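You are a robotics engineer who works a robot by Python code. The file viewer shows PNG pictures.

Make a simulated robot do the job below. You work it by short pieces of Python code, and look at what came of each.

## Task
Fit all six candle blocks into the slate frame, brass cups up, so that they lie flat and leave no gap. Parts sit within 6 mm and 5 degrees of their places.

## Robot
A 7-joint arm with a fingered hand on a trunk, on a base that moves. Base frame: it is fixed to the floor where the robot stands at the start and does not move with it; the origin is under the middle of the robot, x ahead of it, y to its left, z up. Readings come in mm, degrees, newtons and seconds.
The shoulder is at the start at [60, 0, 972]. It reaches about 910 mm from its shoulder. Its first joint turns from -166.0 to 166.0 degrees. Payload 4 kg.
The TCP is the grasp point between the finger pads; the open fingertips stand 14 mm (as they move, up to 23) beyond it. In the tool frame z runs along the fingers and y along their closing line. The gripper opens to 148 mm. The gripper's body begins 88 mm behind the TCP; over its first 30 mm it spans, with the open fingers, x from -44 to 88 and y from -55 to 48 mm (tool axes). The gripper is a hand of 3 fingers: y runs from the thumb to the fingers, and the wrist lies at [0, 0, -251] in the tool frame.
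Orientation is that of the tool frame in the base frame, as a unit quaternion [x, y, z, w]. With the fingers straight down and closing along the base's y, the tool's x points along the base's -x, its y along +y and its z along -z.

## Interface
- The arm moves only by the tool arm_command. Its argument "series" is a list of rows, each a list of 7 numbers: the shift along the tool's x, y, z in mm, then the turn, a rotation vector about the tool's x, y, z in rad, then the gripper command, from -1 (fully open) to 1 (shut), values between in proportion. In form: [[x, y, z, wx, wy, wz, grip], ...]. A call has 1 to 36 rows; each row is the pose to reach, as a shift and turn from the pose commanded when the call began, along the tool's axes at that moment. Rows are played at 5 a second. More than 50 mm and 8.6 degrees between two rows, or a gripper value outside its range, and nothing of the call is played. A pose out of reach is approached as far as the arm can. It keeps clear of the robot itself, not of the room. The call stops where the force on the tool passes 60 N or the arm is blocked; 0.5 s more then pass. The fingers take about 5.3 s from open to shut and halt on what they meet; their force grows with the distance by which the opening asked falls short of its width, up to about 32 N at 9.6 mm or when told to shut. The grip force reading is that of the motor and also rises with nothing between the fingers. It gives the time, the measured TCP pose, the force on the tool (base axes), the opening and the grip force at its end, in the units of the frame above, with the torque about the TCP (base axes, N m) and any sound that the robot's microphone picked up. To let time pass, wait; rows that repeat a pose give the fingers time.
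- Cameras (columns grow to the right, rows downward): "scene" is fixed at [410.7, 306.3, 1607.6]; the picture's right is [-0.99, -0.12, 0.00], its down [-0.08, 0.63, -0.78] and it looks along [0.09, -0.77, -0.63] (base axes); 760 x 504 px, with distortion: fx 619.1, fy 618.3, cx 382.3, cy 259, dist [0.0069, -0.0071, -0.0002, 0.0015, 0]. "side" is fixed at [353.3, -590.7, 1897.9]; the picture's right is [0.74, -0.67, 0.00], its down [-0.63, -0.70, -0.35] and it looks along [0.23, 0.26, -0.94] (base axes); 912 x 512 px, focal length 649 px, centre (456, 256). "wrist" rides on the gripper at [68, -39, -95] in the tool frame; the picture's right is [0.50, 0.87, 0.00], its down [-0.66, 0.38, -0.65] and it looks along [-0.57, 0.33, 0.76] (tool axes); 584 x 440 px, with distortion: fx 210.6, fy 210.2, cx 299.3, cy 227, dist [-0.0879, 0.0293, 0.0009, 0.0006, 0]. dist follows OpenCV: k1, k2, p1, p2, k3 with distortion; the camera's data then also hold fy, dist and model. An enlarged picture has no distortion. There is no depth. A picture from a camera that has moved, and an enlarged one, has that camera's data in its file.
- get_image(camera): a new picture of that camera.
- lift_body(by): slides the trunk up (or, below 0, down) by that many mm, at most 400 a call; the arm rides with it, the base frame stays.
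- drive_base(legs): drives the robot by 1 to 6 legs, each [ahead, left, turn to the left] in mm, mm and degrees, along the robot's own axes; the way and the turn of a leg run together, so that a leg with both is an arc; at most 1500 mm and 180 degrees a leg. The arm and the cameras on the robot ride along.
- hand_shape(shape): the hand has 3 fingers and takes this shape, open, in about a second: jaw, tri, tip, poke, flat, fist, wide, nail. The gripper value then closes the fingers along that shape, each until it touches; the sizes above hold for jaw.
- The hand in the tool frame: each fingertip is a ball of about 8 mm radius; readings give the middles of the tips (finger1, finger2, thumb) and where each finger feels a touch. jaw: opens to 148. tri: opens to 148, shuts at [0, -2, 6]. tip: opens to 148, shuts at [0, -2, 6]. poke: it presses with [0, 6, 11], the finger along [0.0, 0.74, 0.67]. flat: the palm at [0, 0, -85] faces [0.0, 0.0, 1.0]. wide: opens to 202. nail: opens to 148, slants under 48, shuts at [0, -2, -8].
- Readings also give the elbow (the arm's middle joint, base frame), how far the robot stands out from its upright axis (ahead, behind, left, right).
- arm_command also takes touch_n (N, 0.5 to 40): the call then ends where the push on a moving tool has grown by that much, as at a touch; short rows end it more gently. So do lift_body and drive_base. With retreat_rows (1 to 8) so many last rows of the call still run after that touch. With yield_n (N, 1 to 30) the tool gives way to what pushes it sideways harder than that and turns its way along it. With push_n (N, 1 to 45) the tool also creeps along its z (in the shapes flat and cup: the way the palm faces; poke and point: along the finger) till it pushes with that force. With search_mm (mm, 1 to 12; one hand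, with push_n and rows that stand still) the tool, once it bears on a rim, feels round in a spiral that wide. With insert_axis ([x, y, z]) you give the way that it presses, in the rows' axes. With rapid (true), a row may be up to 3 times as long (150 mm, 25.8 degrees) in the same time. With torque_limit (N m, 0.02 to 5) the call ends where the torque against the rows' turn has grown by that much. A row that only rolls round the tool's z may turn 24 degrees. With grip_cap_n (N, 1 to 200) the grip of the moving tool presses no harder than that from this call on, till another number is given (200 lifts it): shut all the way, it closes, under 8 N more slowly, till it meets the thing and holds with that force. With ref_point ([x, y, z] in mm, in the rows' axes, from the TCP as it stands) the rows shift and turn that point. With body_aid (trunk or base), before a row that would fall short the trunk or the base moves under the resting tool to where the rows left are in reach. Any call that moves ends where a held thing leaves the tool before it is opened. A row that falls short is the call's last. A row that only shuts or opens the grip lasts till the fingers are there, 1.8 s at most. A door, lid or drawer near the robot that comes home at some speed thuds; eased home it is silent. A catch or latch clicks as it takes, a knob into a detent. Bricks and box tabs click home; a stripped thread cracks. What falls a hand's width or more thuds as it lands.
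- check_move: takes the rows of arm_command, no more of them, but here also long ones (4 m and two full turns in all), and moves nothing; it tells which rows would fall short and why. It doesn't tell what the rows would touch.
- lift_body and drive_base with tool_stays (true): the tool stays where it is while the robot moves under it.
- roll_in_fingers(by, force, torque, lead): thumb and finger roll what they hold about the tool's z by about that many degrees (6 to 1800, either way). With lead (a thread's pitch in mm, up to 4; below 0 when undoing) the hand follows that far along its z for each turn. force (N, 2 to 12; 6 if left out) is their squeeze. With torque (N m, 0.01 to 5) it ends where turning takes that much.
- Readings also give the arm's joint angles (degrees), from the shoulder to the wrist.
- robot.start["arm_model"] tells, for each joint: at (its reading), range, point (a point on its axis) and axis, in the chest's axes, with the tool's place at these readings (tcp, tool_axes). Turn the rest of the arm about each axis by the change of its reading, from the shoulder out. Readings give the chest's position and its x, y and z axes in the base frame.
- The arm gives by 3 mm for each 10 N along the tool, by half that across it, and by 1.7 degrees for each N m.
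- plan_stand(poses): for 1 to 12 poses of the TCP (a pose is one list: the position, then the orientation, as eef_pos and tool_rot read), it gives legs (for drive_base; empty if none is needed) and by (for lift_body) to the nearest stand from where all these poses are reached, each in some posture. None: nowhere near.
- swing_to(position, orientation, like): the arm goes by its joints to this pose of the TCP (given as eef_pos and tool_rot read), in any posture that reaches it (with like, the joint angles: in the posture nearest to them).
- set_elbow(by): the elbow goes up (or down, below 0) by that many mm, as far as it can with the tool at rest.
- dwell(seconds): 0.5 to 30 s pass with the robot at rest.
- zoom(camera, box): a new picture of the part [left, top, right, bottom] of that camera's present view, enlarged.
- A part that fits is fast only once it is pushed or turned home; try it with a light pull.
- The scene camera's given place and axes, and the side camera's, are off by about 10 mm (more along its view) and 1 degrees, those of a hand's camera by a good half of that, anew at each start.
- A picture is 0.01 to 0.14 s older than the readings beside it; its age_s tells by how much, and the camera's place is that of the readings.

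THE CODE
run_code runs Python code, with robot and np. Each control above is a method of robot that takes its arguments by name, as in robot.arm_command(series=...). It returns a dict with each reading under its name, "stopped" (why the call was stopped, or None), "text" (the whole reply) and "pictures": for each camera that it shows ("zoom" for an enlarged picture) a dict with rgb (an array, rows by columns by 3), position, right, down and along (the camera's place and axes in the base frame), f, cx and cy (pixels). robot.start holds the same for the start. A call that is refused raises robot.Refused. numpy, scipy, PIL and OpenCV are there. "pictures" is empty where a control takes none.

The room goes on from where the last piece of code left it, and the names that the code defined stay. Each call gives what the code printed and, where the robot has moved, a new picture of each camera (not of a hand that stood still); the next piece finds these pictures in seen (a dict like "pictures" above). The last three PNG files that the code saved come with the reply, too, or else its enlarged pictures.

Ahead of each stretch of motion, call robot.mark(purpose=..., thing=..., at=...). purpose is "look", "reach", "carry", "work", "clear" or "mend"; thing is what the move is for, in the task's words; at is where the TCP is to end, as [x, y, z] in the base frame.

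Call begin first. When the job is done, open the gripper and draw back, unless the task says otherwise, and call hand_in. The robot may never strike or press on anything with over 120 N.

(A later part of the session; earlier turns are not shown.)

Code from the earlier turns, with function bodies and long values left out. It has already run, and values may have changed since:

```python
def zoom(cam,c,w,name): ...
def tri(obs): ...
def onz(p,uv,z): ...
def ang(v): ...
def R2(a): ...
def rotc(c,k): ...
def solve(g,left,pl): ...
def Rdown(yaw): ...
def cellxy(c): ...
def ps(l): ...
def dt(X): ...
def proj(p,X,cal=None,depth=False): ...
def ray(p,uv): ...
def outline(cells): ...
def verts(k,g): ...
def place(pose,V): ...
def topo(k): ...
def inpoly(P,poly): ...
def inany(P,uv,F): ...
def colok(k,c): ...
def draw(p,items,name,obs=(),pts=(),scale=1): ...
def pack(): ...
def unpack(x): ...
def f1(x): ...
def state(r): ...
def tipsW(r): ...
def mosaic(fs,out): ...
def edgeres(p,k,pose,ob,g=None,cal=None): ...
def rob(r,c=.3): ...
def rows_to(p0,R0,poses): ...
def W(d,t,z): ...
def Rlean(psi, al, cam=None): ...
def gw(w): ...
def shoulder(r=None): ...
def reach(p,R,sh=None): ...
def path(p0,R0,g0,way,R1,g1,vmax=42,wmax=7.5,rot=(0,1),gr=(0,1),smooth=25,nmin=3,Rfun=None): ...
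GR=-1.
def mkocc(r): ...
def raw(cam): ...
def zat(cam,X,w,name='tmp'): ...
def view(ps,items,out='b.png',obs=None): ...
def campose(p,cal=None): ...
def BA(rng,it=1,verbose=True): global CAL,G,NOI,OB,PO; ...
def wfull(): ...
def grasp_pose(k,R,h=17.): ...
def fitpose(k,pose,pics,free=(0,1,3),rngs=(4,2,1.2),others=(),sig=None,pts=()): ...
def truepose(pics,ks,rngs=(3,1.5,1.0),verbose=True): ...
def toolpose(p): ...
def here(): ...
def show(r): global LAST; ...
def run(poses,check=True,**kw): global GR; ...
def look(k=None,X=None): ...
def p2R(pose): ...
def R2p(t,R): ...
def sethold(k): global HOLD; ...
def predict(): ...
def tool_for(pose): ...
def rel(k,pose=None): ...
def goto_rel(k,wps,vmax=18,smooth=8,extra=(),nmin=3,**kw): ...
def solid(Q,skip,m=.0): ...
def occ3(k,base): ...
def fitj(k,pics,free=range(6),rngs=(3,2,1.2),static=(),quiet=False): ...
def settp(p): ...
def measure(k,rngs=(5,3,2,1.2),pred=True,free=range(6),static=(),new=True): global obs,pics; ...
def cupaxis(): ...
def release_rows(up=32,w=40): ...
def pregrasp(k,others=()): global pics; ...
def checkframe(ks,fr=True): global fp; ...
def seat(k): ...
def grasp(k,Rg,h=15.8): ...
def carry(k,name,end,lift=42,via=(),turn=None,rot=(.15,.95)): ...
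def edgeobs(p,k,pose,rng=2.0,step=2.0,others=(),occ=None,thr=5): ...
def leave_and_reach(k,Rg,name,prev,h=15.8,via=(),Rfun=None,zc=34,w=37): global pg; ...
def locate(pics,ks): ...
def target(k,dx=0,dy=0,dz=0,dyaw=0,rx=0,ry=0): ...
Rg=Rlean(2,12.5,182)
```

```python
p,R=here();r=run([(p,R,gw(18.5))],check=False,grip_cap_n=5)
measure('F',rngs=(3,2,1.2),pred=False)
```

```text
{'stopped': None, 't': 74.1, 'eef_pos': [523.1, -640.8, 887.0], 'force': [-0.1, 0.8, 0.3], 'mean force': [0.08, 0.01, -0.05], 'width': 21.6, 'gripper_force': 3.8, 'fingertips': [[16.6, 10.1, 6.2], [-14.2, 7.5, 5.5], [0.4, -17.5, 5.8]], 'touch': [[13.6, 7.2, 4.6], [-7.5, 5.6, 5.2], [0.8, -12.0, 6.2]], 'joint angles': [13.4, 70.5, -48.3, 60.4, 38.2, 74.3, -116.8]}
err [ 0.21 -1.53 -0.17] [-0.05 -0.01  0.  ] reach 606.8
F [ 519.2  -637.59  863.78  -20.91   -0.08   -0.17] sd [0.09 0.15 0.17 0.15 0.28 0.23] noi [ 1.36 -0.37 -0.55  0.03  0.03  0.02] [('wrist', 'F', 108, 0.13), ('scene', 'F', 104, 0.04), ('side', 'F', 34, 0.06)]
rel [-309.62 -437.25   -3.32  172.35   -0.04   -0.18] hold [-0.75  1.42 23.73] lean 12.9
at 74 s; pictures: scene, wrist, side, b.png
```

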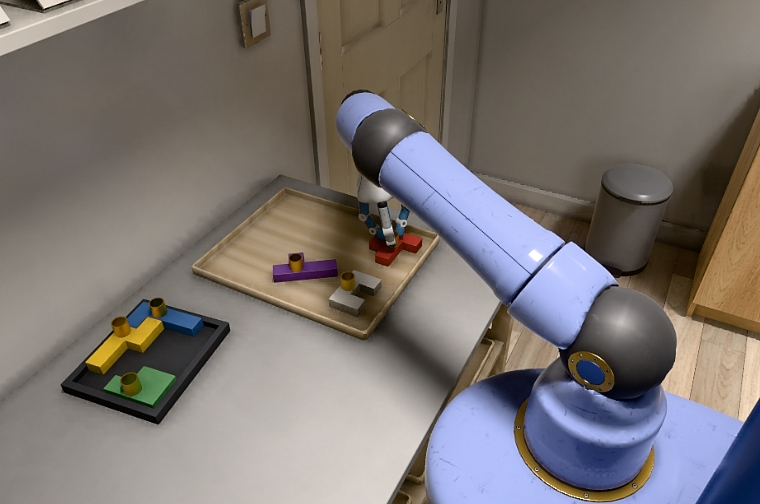

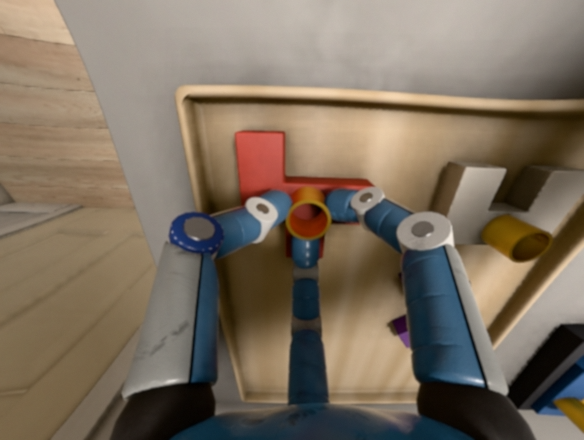

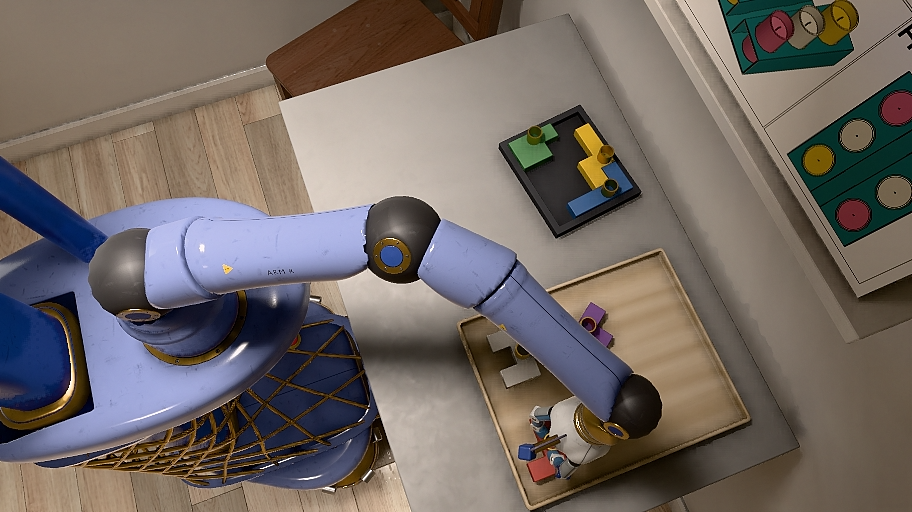

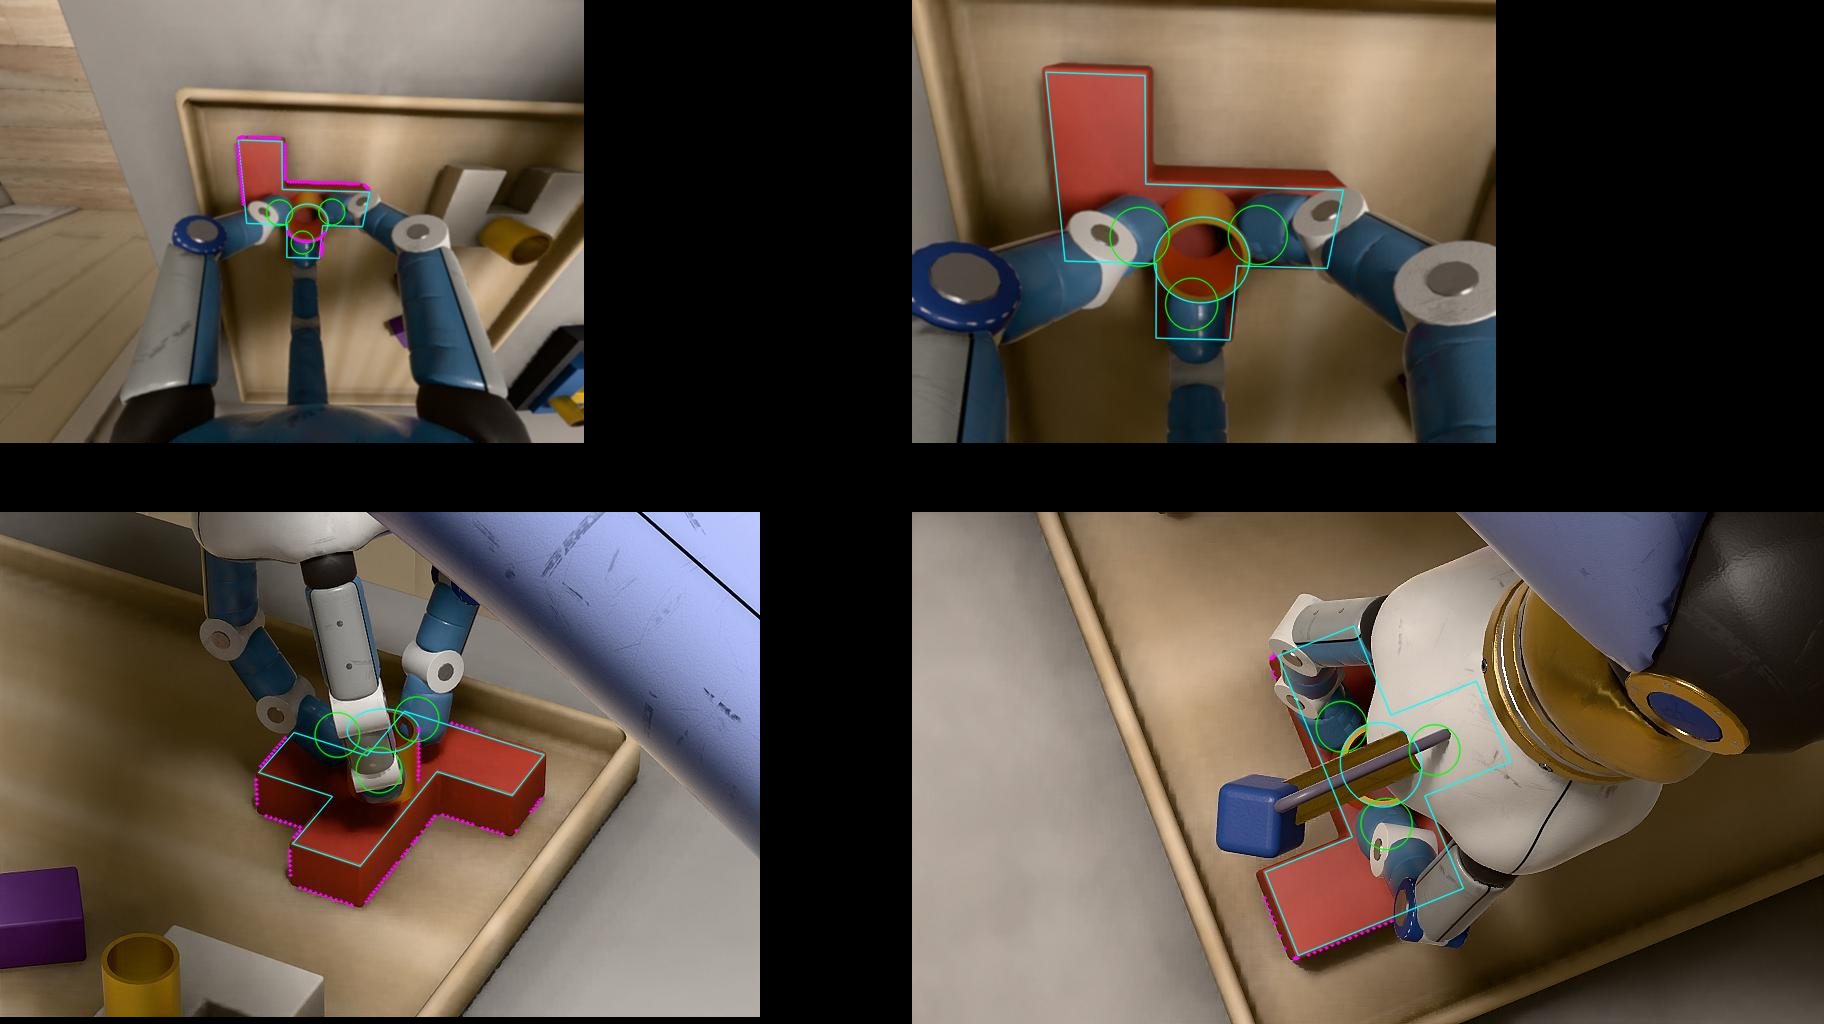

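```python
r=carry('F','red candle block',(-3,.5,36),lift=62,turn=-172.3,rot=(.09,.9))
measure('F',rngs=(8,5,3,2,1.2),static=['fr','P','N'])
```

```text
31 [606, 606, 607, 609, 609, 609, 609, 607, 606, 603, 601, 598, 594, 591, 587, 584, 580, 578, 576, 574, 574, 575, 578, 582, 587, 594, 603, 616, 630, 632, 632]
{'stopped': None, 't': 80.8, 'eef_pos': [914.1, -277.8, 924.2], 'force': [0.3, 0.0, -1.0], 'width': 22.0, 'gripper_force': 5.0, 'fingertips': [[17.0, 10.2, 5.9], [-14.2, 7.5, 5.5], [0.4, -17.5, 5.8]], 'touch': [[12.6, 5.8, 5.1], [-7.9, 4.8, 6.4], [1.4, -12.4, 5.0]], 'joint angles': [-33.2, 76.8, -65.6, 49.8, 69.0, 68.3, 96.6]}
err [-0.85  1.54 -1.17] [-0.27 -0.46  0.2 ] reach 628.7
pred [-3.97  1.76 34.87  0.2  -0.15 -0.51]
F [ 919.73 -280.49  902.07  166.9    -1.36   -1.54] sd [0.11 0.11 0.16 0.16 0.34 0.24] noi [-0.87 -2.24 -0.34 -0.11  0.19  0.19] [('wrist', 'F', 104, 0.32), ('scene', 'F', 102, 0.1), ('side', 'F', 57, 0.14), ('wrist', 'fr', 80, 0.16), ('wrist', 'P', 52, 0.44), ('wrist', 'N', 101, 0.41)]
rel [-1.6   2.15 34.97  0.15 -0.97 -1.81] hold [-0.16  1.15 23.15] lean 11.5
at 81 s; pictures: scene, wrist, side, b.png
```

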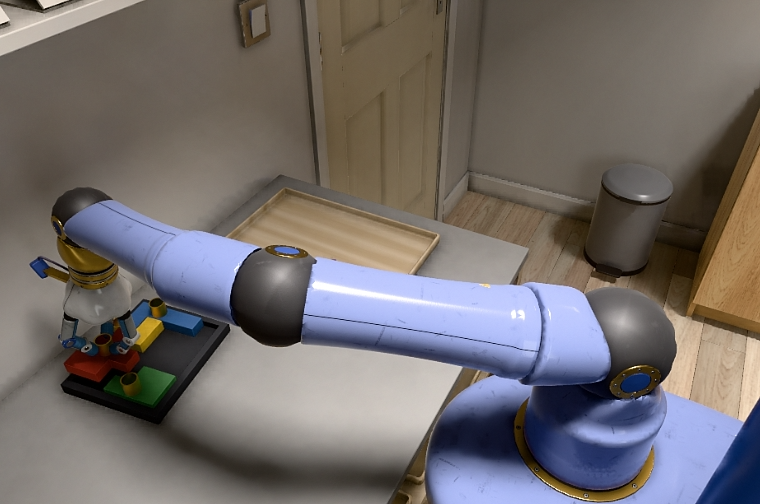

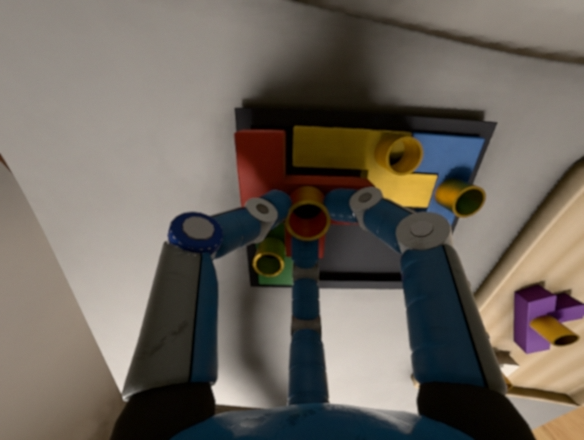

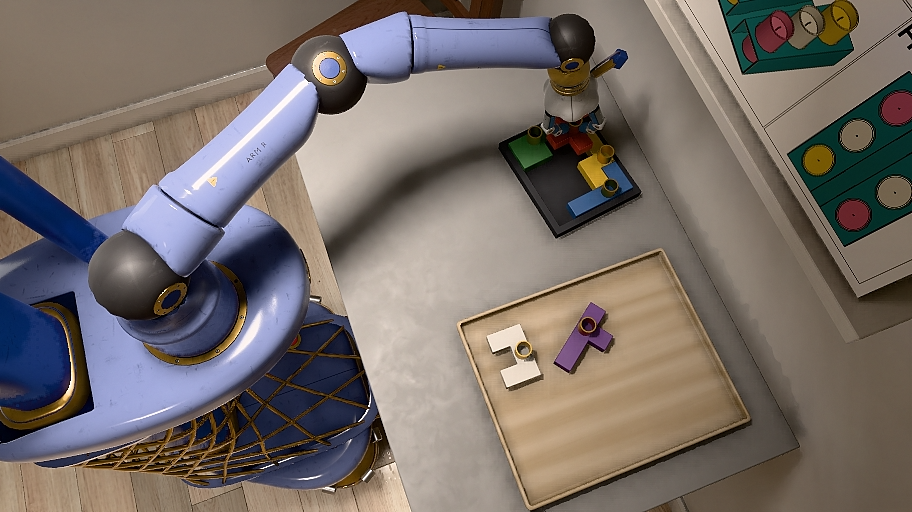

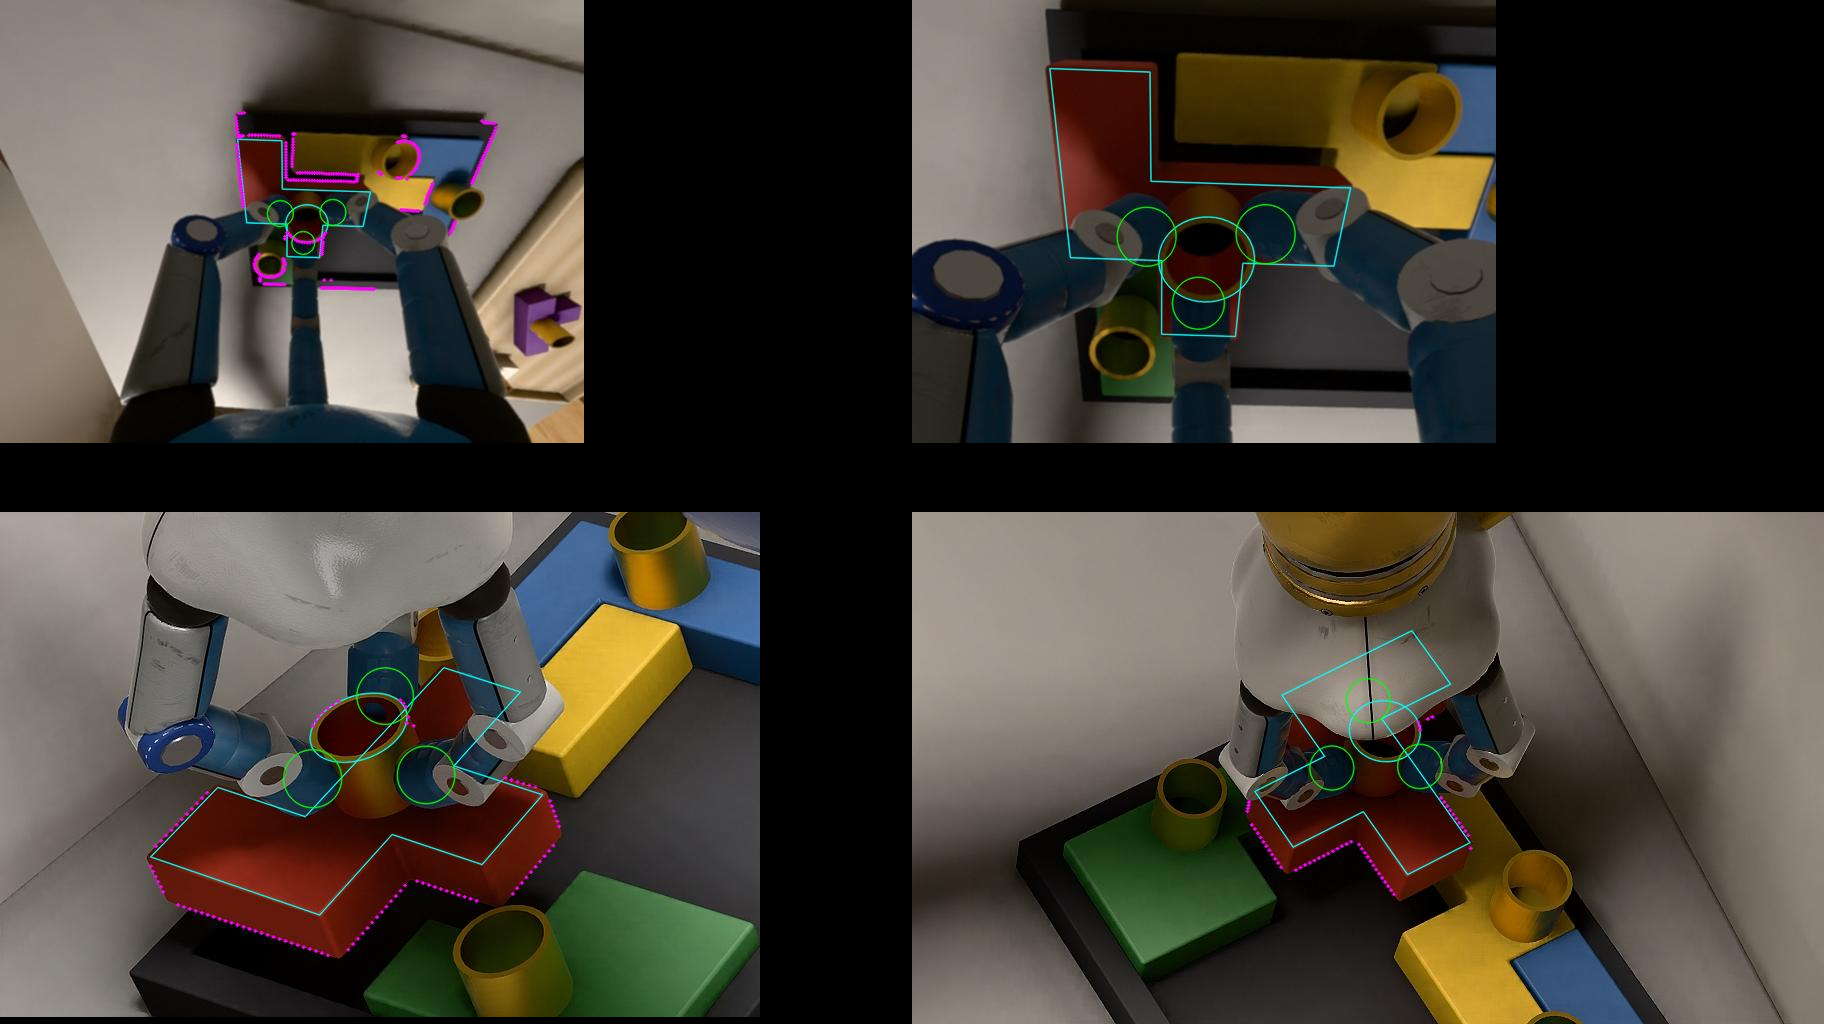

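```python
r=goto_rel('F',[(-.6,-1,22.5)],vmax=6)
measure('F',rngs=(3,2,1.2),static=['fr','P','N'])
```

```text
{'stopped': None, 't': 82.4, 'eef_pos': [914.6, -283.7, 914.4], 'force': [-0.2, 0.6, -0.3], 'width': 21.9, 'gripper_force': 5.0, 'fingertips': [[16.8, 10.3, 5.4], [-14.2, 7.5, 5.5], [0.4, -17.5, 5.8]], 'touch': [[12.5, 6.1, 6.0], [-7.4, 5.1, 4.9], [1.5, -12.5, 5.2]], 'joint angles': [-29.9, 78.7, -64.7, 44.5, 68.7, 70.5, 99.0]}
err [-0.69 -0.45  1.23] [ 0.32 -0.1  -0.32] reach 639.2
pred [-1.16 -1.49 23.73 -0.32  0.34 -0.03]
F [ 920.2  -284.91  891.63  166.93   -0.32   -1.54] sd [0.1  0.09 0.15 0.14 0.33 0.25] noi [ 0.16  0.06 -1.29  0.02  0.16  0.03] [('wrist', 'F', 107, 0.32), ('scene', 'F', 96, 0.08), ('side', 'F', 56, 0.11), ('wrist', 'fr', 123, 0.12), ('wrist', 'P', 46, 0.73), ('wrist', 'N', 80, 0.24)]
rel [-0.13 -2.04 24.53  0.18  0.04 -1.57] hold [ 0.11  1.02 23.55] lean 10.0
at 82 s; pictures: scene, wrist, side, b.png
```

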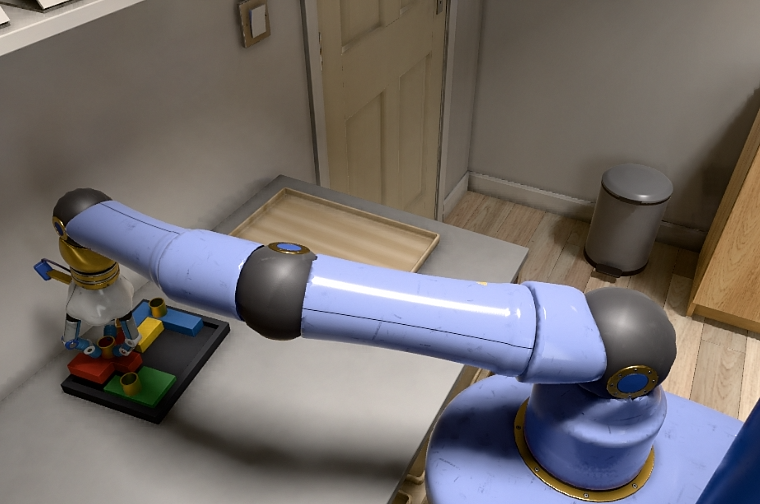

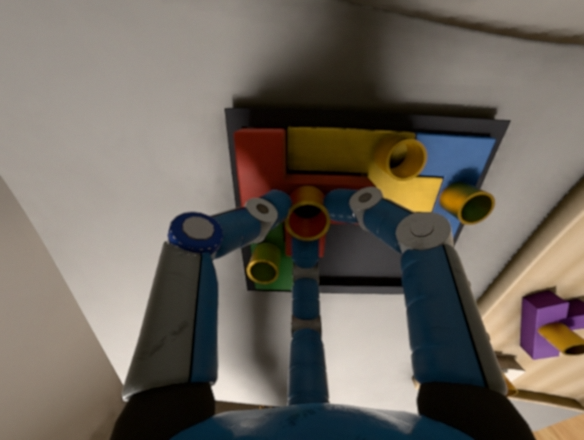

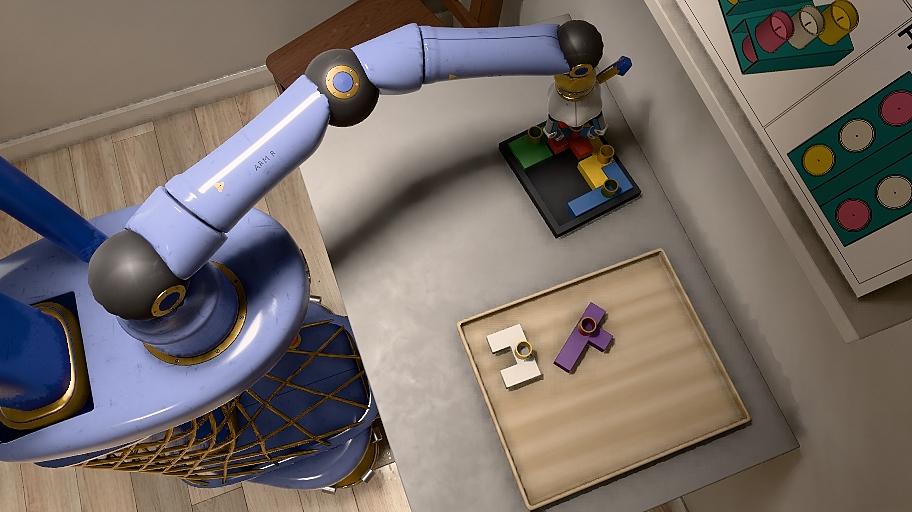

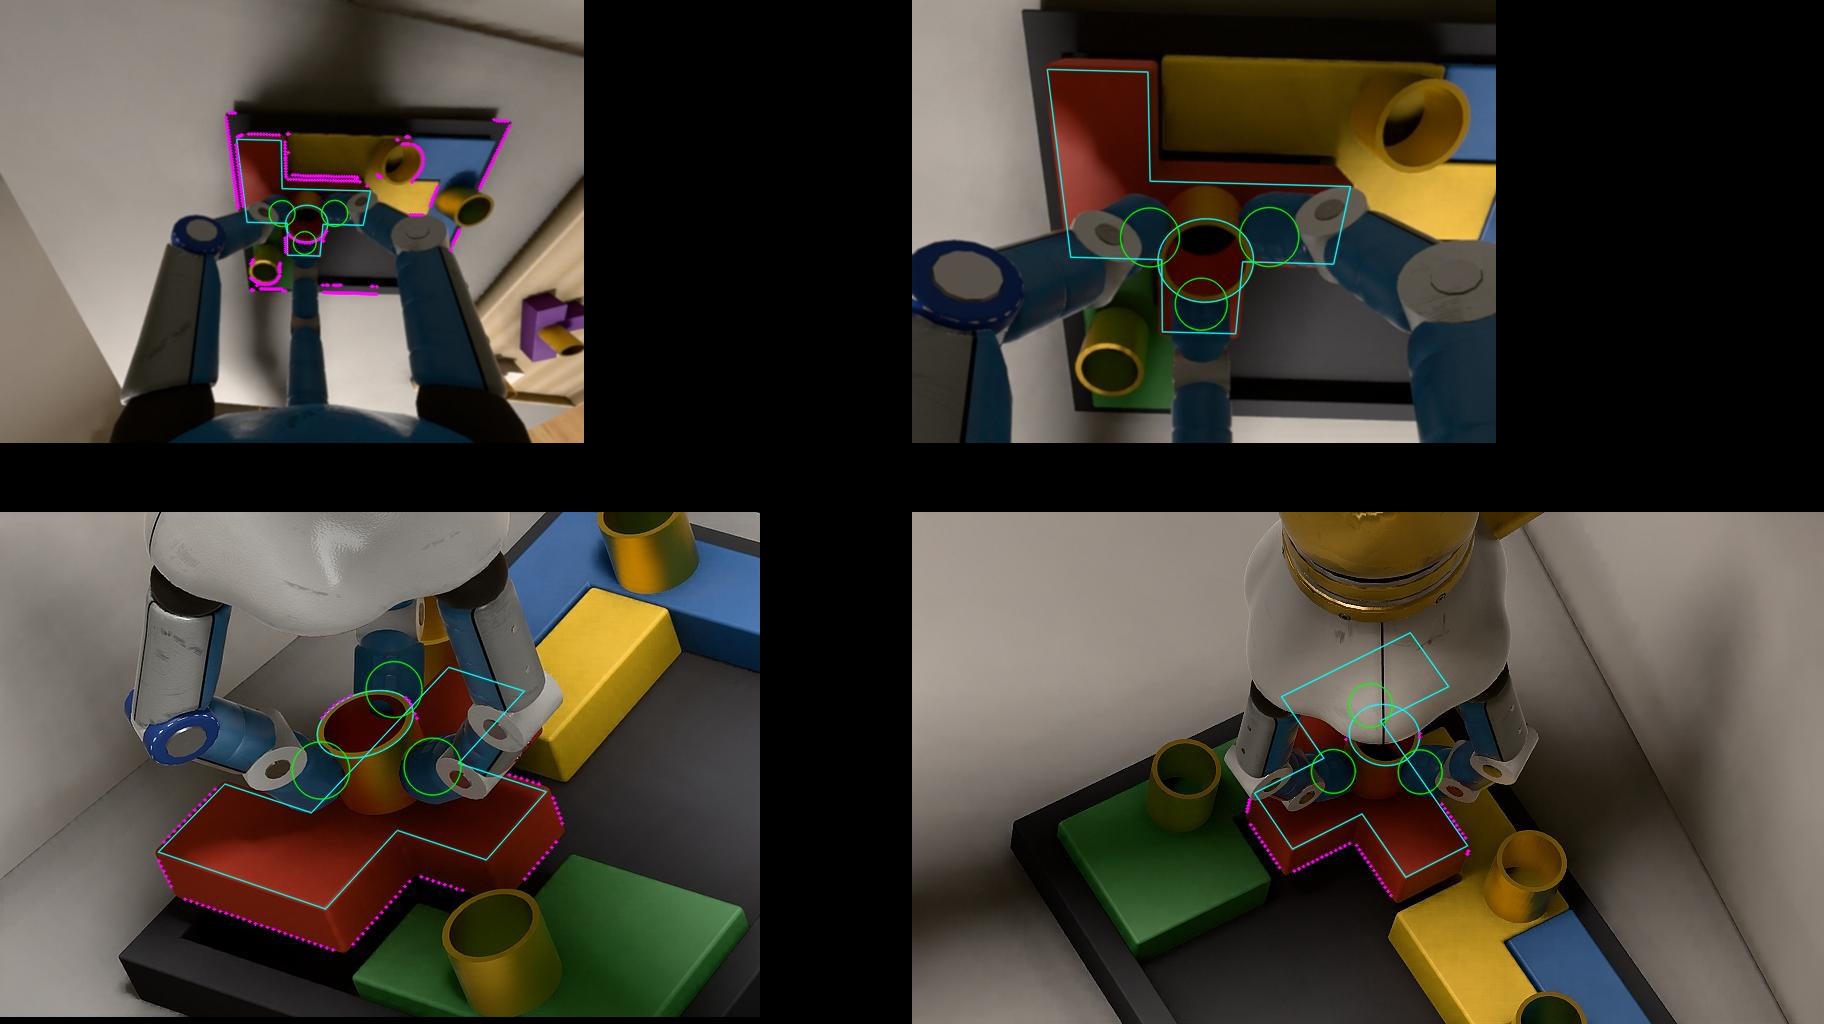

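```python
def goto_rel(k,wps,vmax=18,smooth=8,extra=(),nmin=3,rot=(0,.6),**kw):
    p,R=here();tl=[tool_for(target(k,*w)) for w in wps]
    ps_=path(p,R,GR,[t[0] for t in tl],tl[-1][1],GR,vmax=vmax,smooth=smooth,rot=rot,nmin=nmin)
    ps_+=[(ps_[-1][0],ps_[-1][1],g) for g in extra]
    return run(ps_,**kw)
r=goto_rel('F',[(-.8,-1.1,22),(-.8,-.9,4)],vmax=4,smooth=1.5,rot=(0,.2),touch_n=4)
measure('F',rngs=(3,2,1.2),static=['fr','P','N'])
```

```text
{'stopped': None, 't': 84.4, 'eef_pos': [916.3, -282.2, 893.9], 'force': [-0.7, -1.2, -1.3], 'width': 21.9, 'gripper_force': 4.8, 'fingertips': [[16.8, 10.3, 5.4], [-14.2, 7.5, 5.5], [0.4, -17.5, 5.8]], 'touch': [[12.8, 5.4, 5.4], [-7.3, 5.1, 5.9], [1.5, -13.5, 5.2]], 'joint angles': [-27.6, 81.5, -63.9, 39.3, 67.9, 71.6, 101.8]}
err [ 0.3   0.66 -1.34] [0.05 0.16 0.16] reach 647.1
pred [-0.72 -0.18  2.65  0.16  0.01  0.17]
F [ 919.94 -283.59  871.61  167.22    0.25    0.22] sd [0.12 0.11 0.19 0.19 0.35 0.31] noi [ 0.09  0.56 -1.38 -0.02  0.17  0.07] [('wrist', 'F', 75, 0.34), ('scene', 'F', 37, 0.06), ('side', 'F', 41, 0.09), ('wrist', 'fr', 121, 0.07), ('wrist', 'P', 45, 0.62), ('wrist', 'N', 84, 0.23)]
rel [-0.69 -0.81  4.52  0.47  0.19  0.27] hold [ 0.06  1.15 23.15] lean 10.0
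at 84 s; pictures: scene, wrist, side, b.png
```

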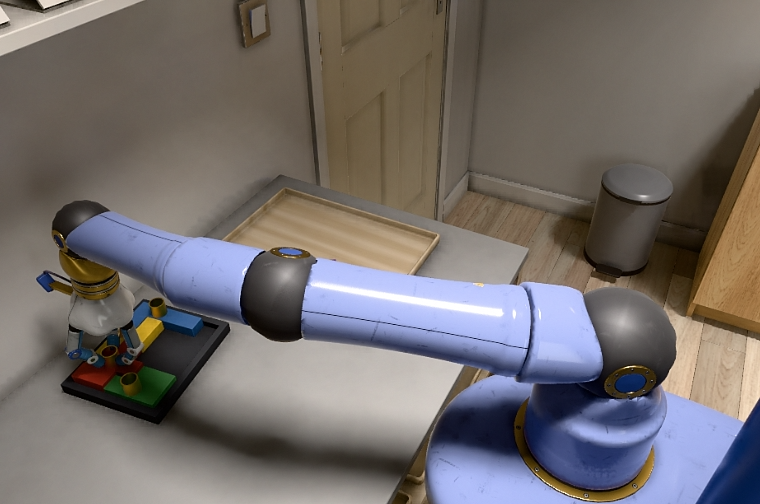

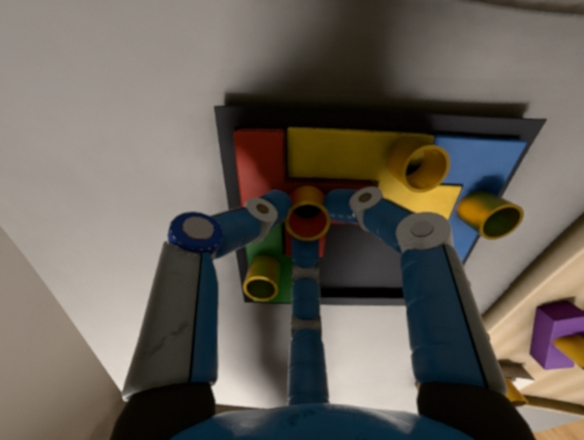

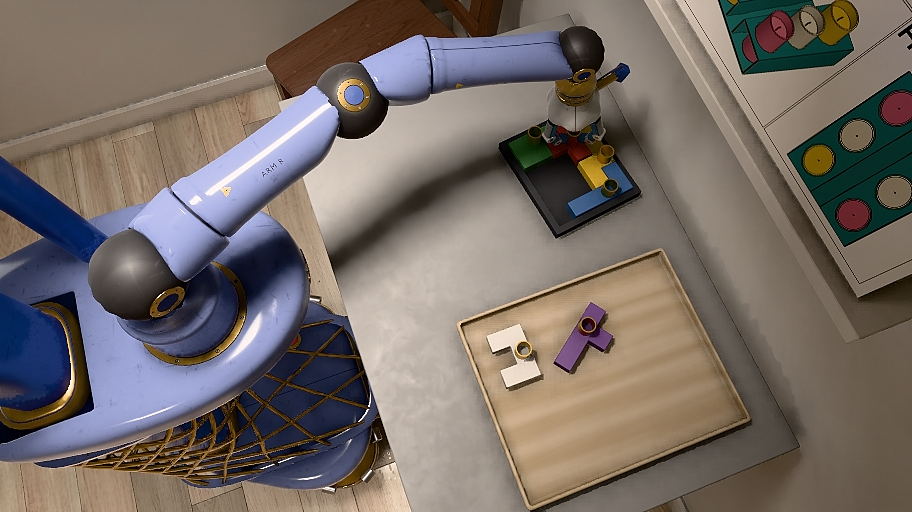

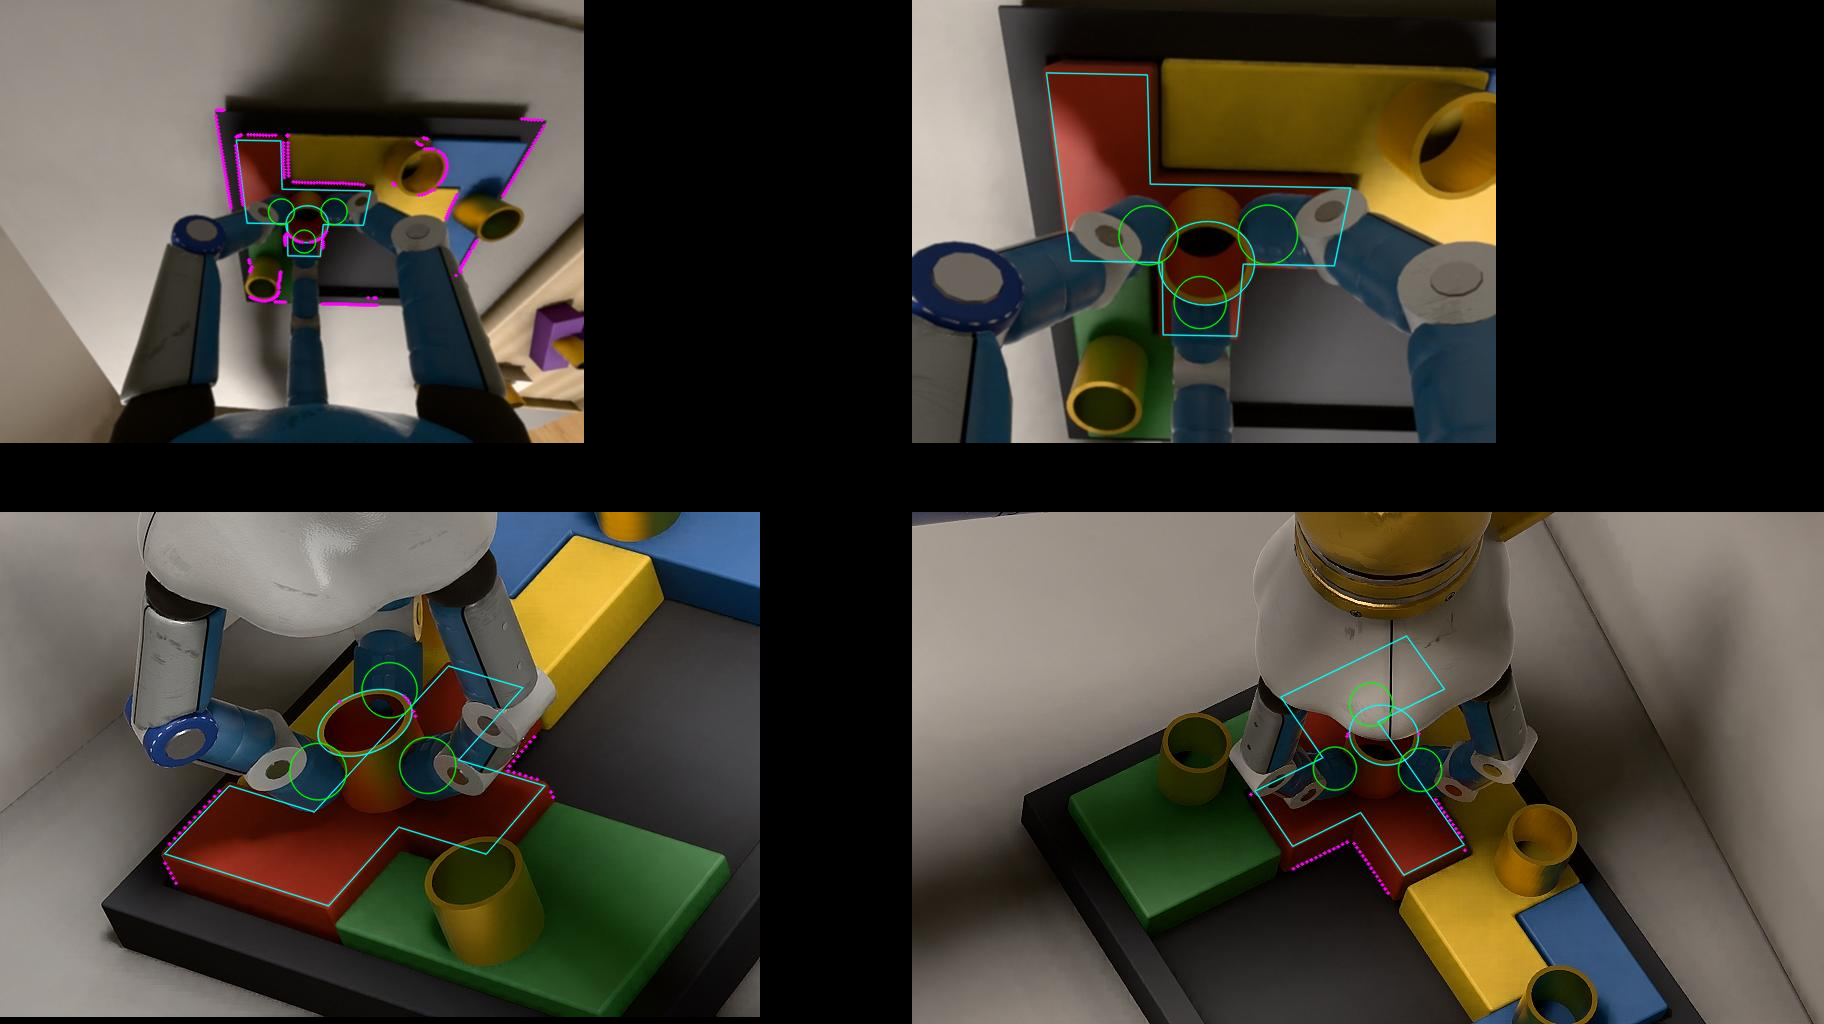

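```python
r=goto_rel('F',[(.9,.9,2),(.9,.9,-.3)],vmax=3,smooth=1.5)
measure('F',rngs=(3,2,1.2),static=['fr','P','N'])
```

```text
{'stopped': None, 't': 85.6, 'eef_pos': [917.1, -280.6, 889.1], 'force': [-0.9, 1.1, 1.3], 'width': 22.0, 'gripper_force': 5.3, 'fingertips': [[16.8, 10.3, 5.4], [-14.2, 7.5, 5.5], [0.4, -17.5, 5.8]], 'touch': [[13.9, 6.0, 4.7], [-8.8, 6.2, 6.7], [0.8, -11.9, 5.3]], 'joint angles': [-27.2, 82.2, -63.8, 37.8, 67.7, 71.5, 103.2]}
err [-0.2   0.86  0.03] [ 0.47  0.24 -0.05] reach 649.2
pred [ 0.37  1.85 -0.29 -0.05  0.4   0.34]
F [ 921.75 -282.17  867.16  167.3     0.74   -0.28] sd [0.12 0.11 0.19 0.21 0.37 0.3 ] noi [ 0.67 -0.15 -0.45  0.04  0.11  0.12] [('wrist', 'F', 65, 0.21), ('scene', 'F', 30, 0.03), ('side', 'F', 39, 0.06), ('wrist', 'fr', 104, 0.08), ('wrist', 'P', 46, 0.47), ('wrist', 'N', 91, 0.23)]
rel [ 0.75  0.98  0.06  0.55  0.79 -0.1 ] hold [-0.04  1.1  23.06] lean 9.6
at 86 s; pictures: scene, wrist, side, b.png
```

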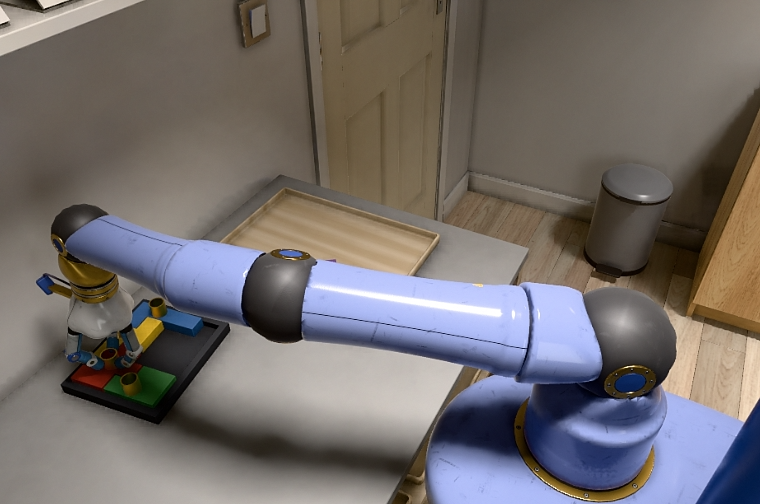

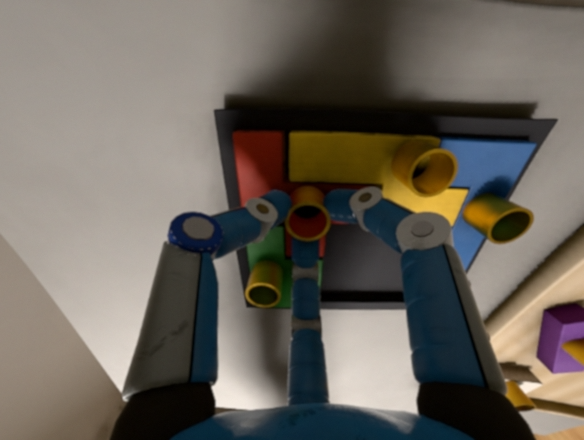

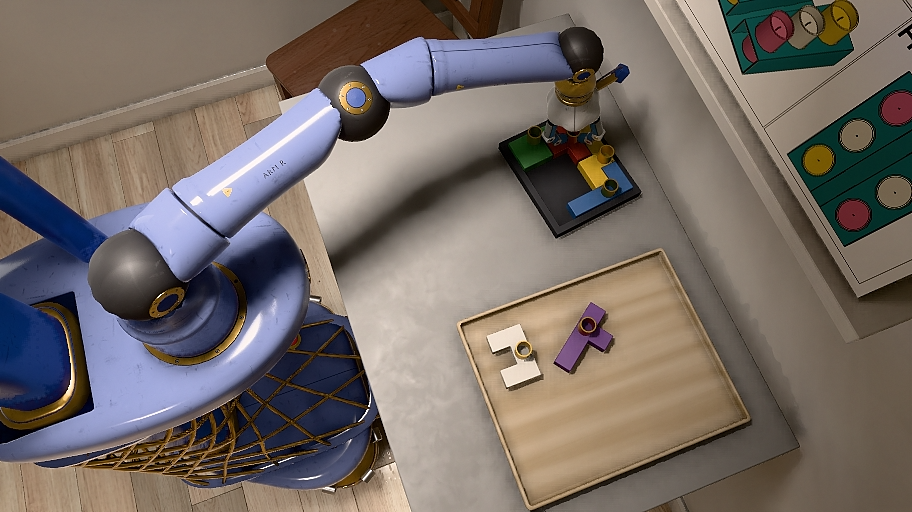

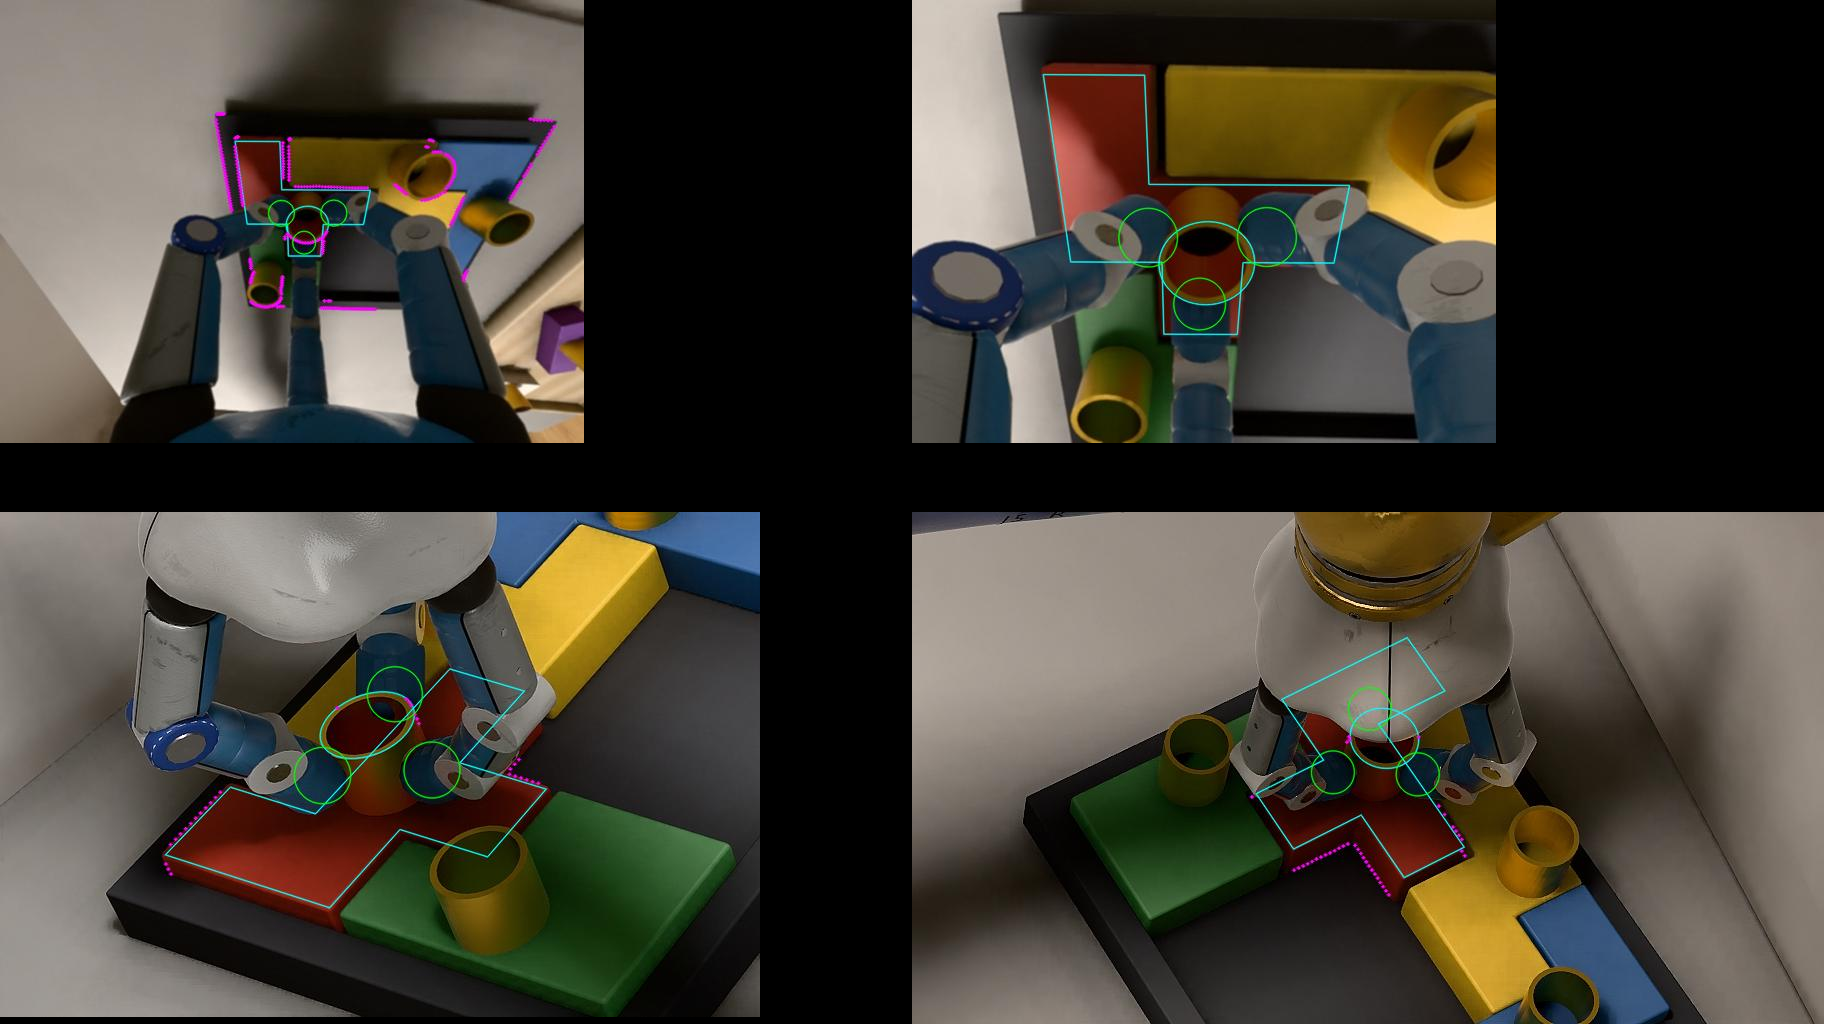

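```python
Rg=Rlean(180,8,2)
r=leave_and_reach('U',Rg,'white candle block','red candle block',h=16.5,via=[W(850,-100,946)],zc=36,w=36)
seat('F');pregrasp('U',['Y']);checkframe('PLNF')
```

```text
15 reach grasp 461.25504710246645 max 649.3853736492696
{'stopped': None, 't': 86.7, 'eef_pos': [917.8, -280.6, 887.9], 'force': [0.2, -0.8, 0.6], 'mean force': [-0.54, 0.16, 0.89], 'width': 35.9, 'gripper_force': 0.0, 'fingertips': [[21.8, 12.7, 6.5], [-22.1, 11.8, 4.6], [-0.7, -25.6, 5.9]], 'joint angles': [-27.2, 82.3, -63.8, 37.8, 67.8, 71.4, 103.2]}
err [-0.97  1.02 -1.97] [ 0.09 -0.08  0.07] reach 647.9
{'stopped': None, 't': 90.1, 'eef_pos': [583.0, -508.7, 912.7], 'force': [0.3, 0.3, -0.2], 'width': 41.1, 'gripper_force': 0.1, 'fingertips': [[24.5, 13.7, 5.3], [-24.6, 13.4, 6.1], [-0.3, -29.5, 6.3]], 'joint angles': [-19.7, 62.0, -68.0, 104.6, 75.0, 61.9, 39.5]}
err [ 2.21 -2.5  -3.52] [-0.29 -0.54  0.16] reach 461.7
noi [-0.61  0.96  0.26 -0.1   0.01 -0.05] [('U', 90, 0.23), ('Y', 91, 0.08)]
frame moved [ 0.02  0.02 -0.  ]
P [-1.02  1.    0.   -0.    0.    0.  ]
L [ 0.77 -0.76  0.   -0.06  0.    0.  ]
N [ 0.71 -1.93  0.   -0.1   0.    0.  ]
F [0.9  0.93 0.   0.07 0.   0.  ]
at 90 s; pictures: scene, wrist, side, b.png, c.png
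```

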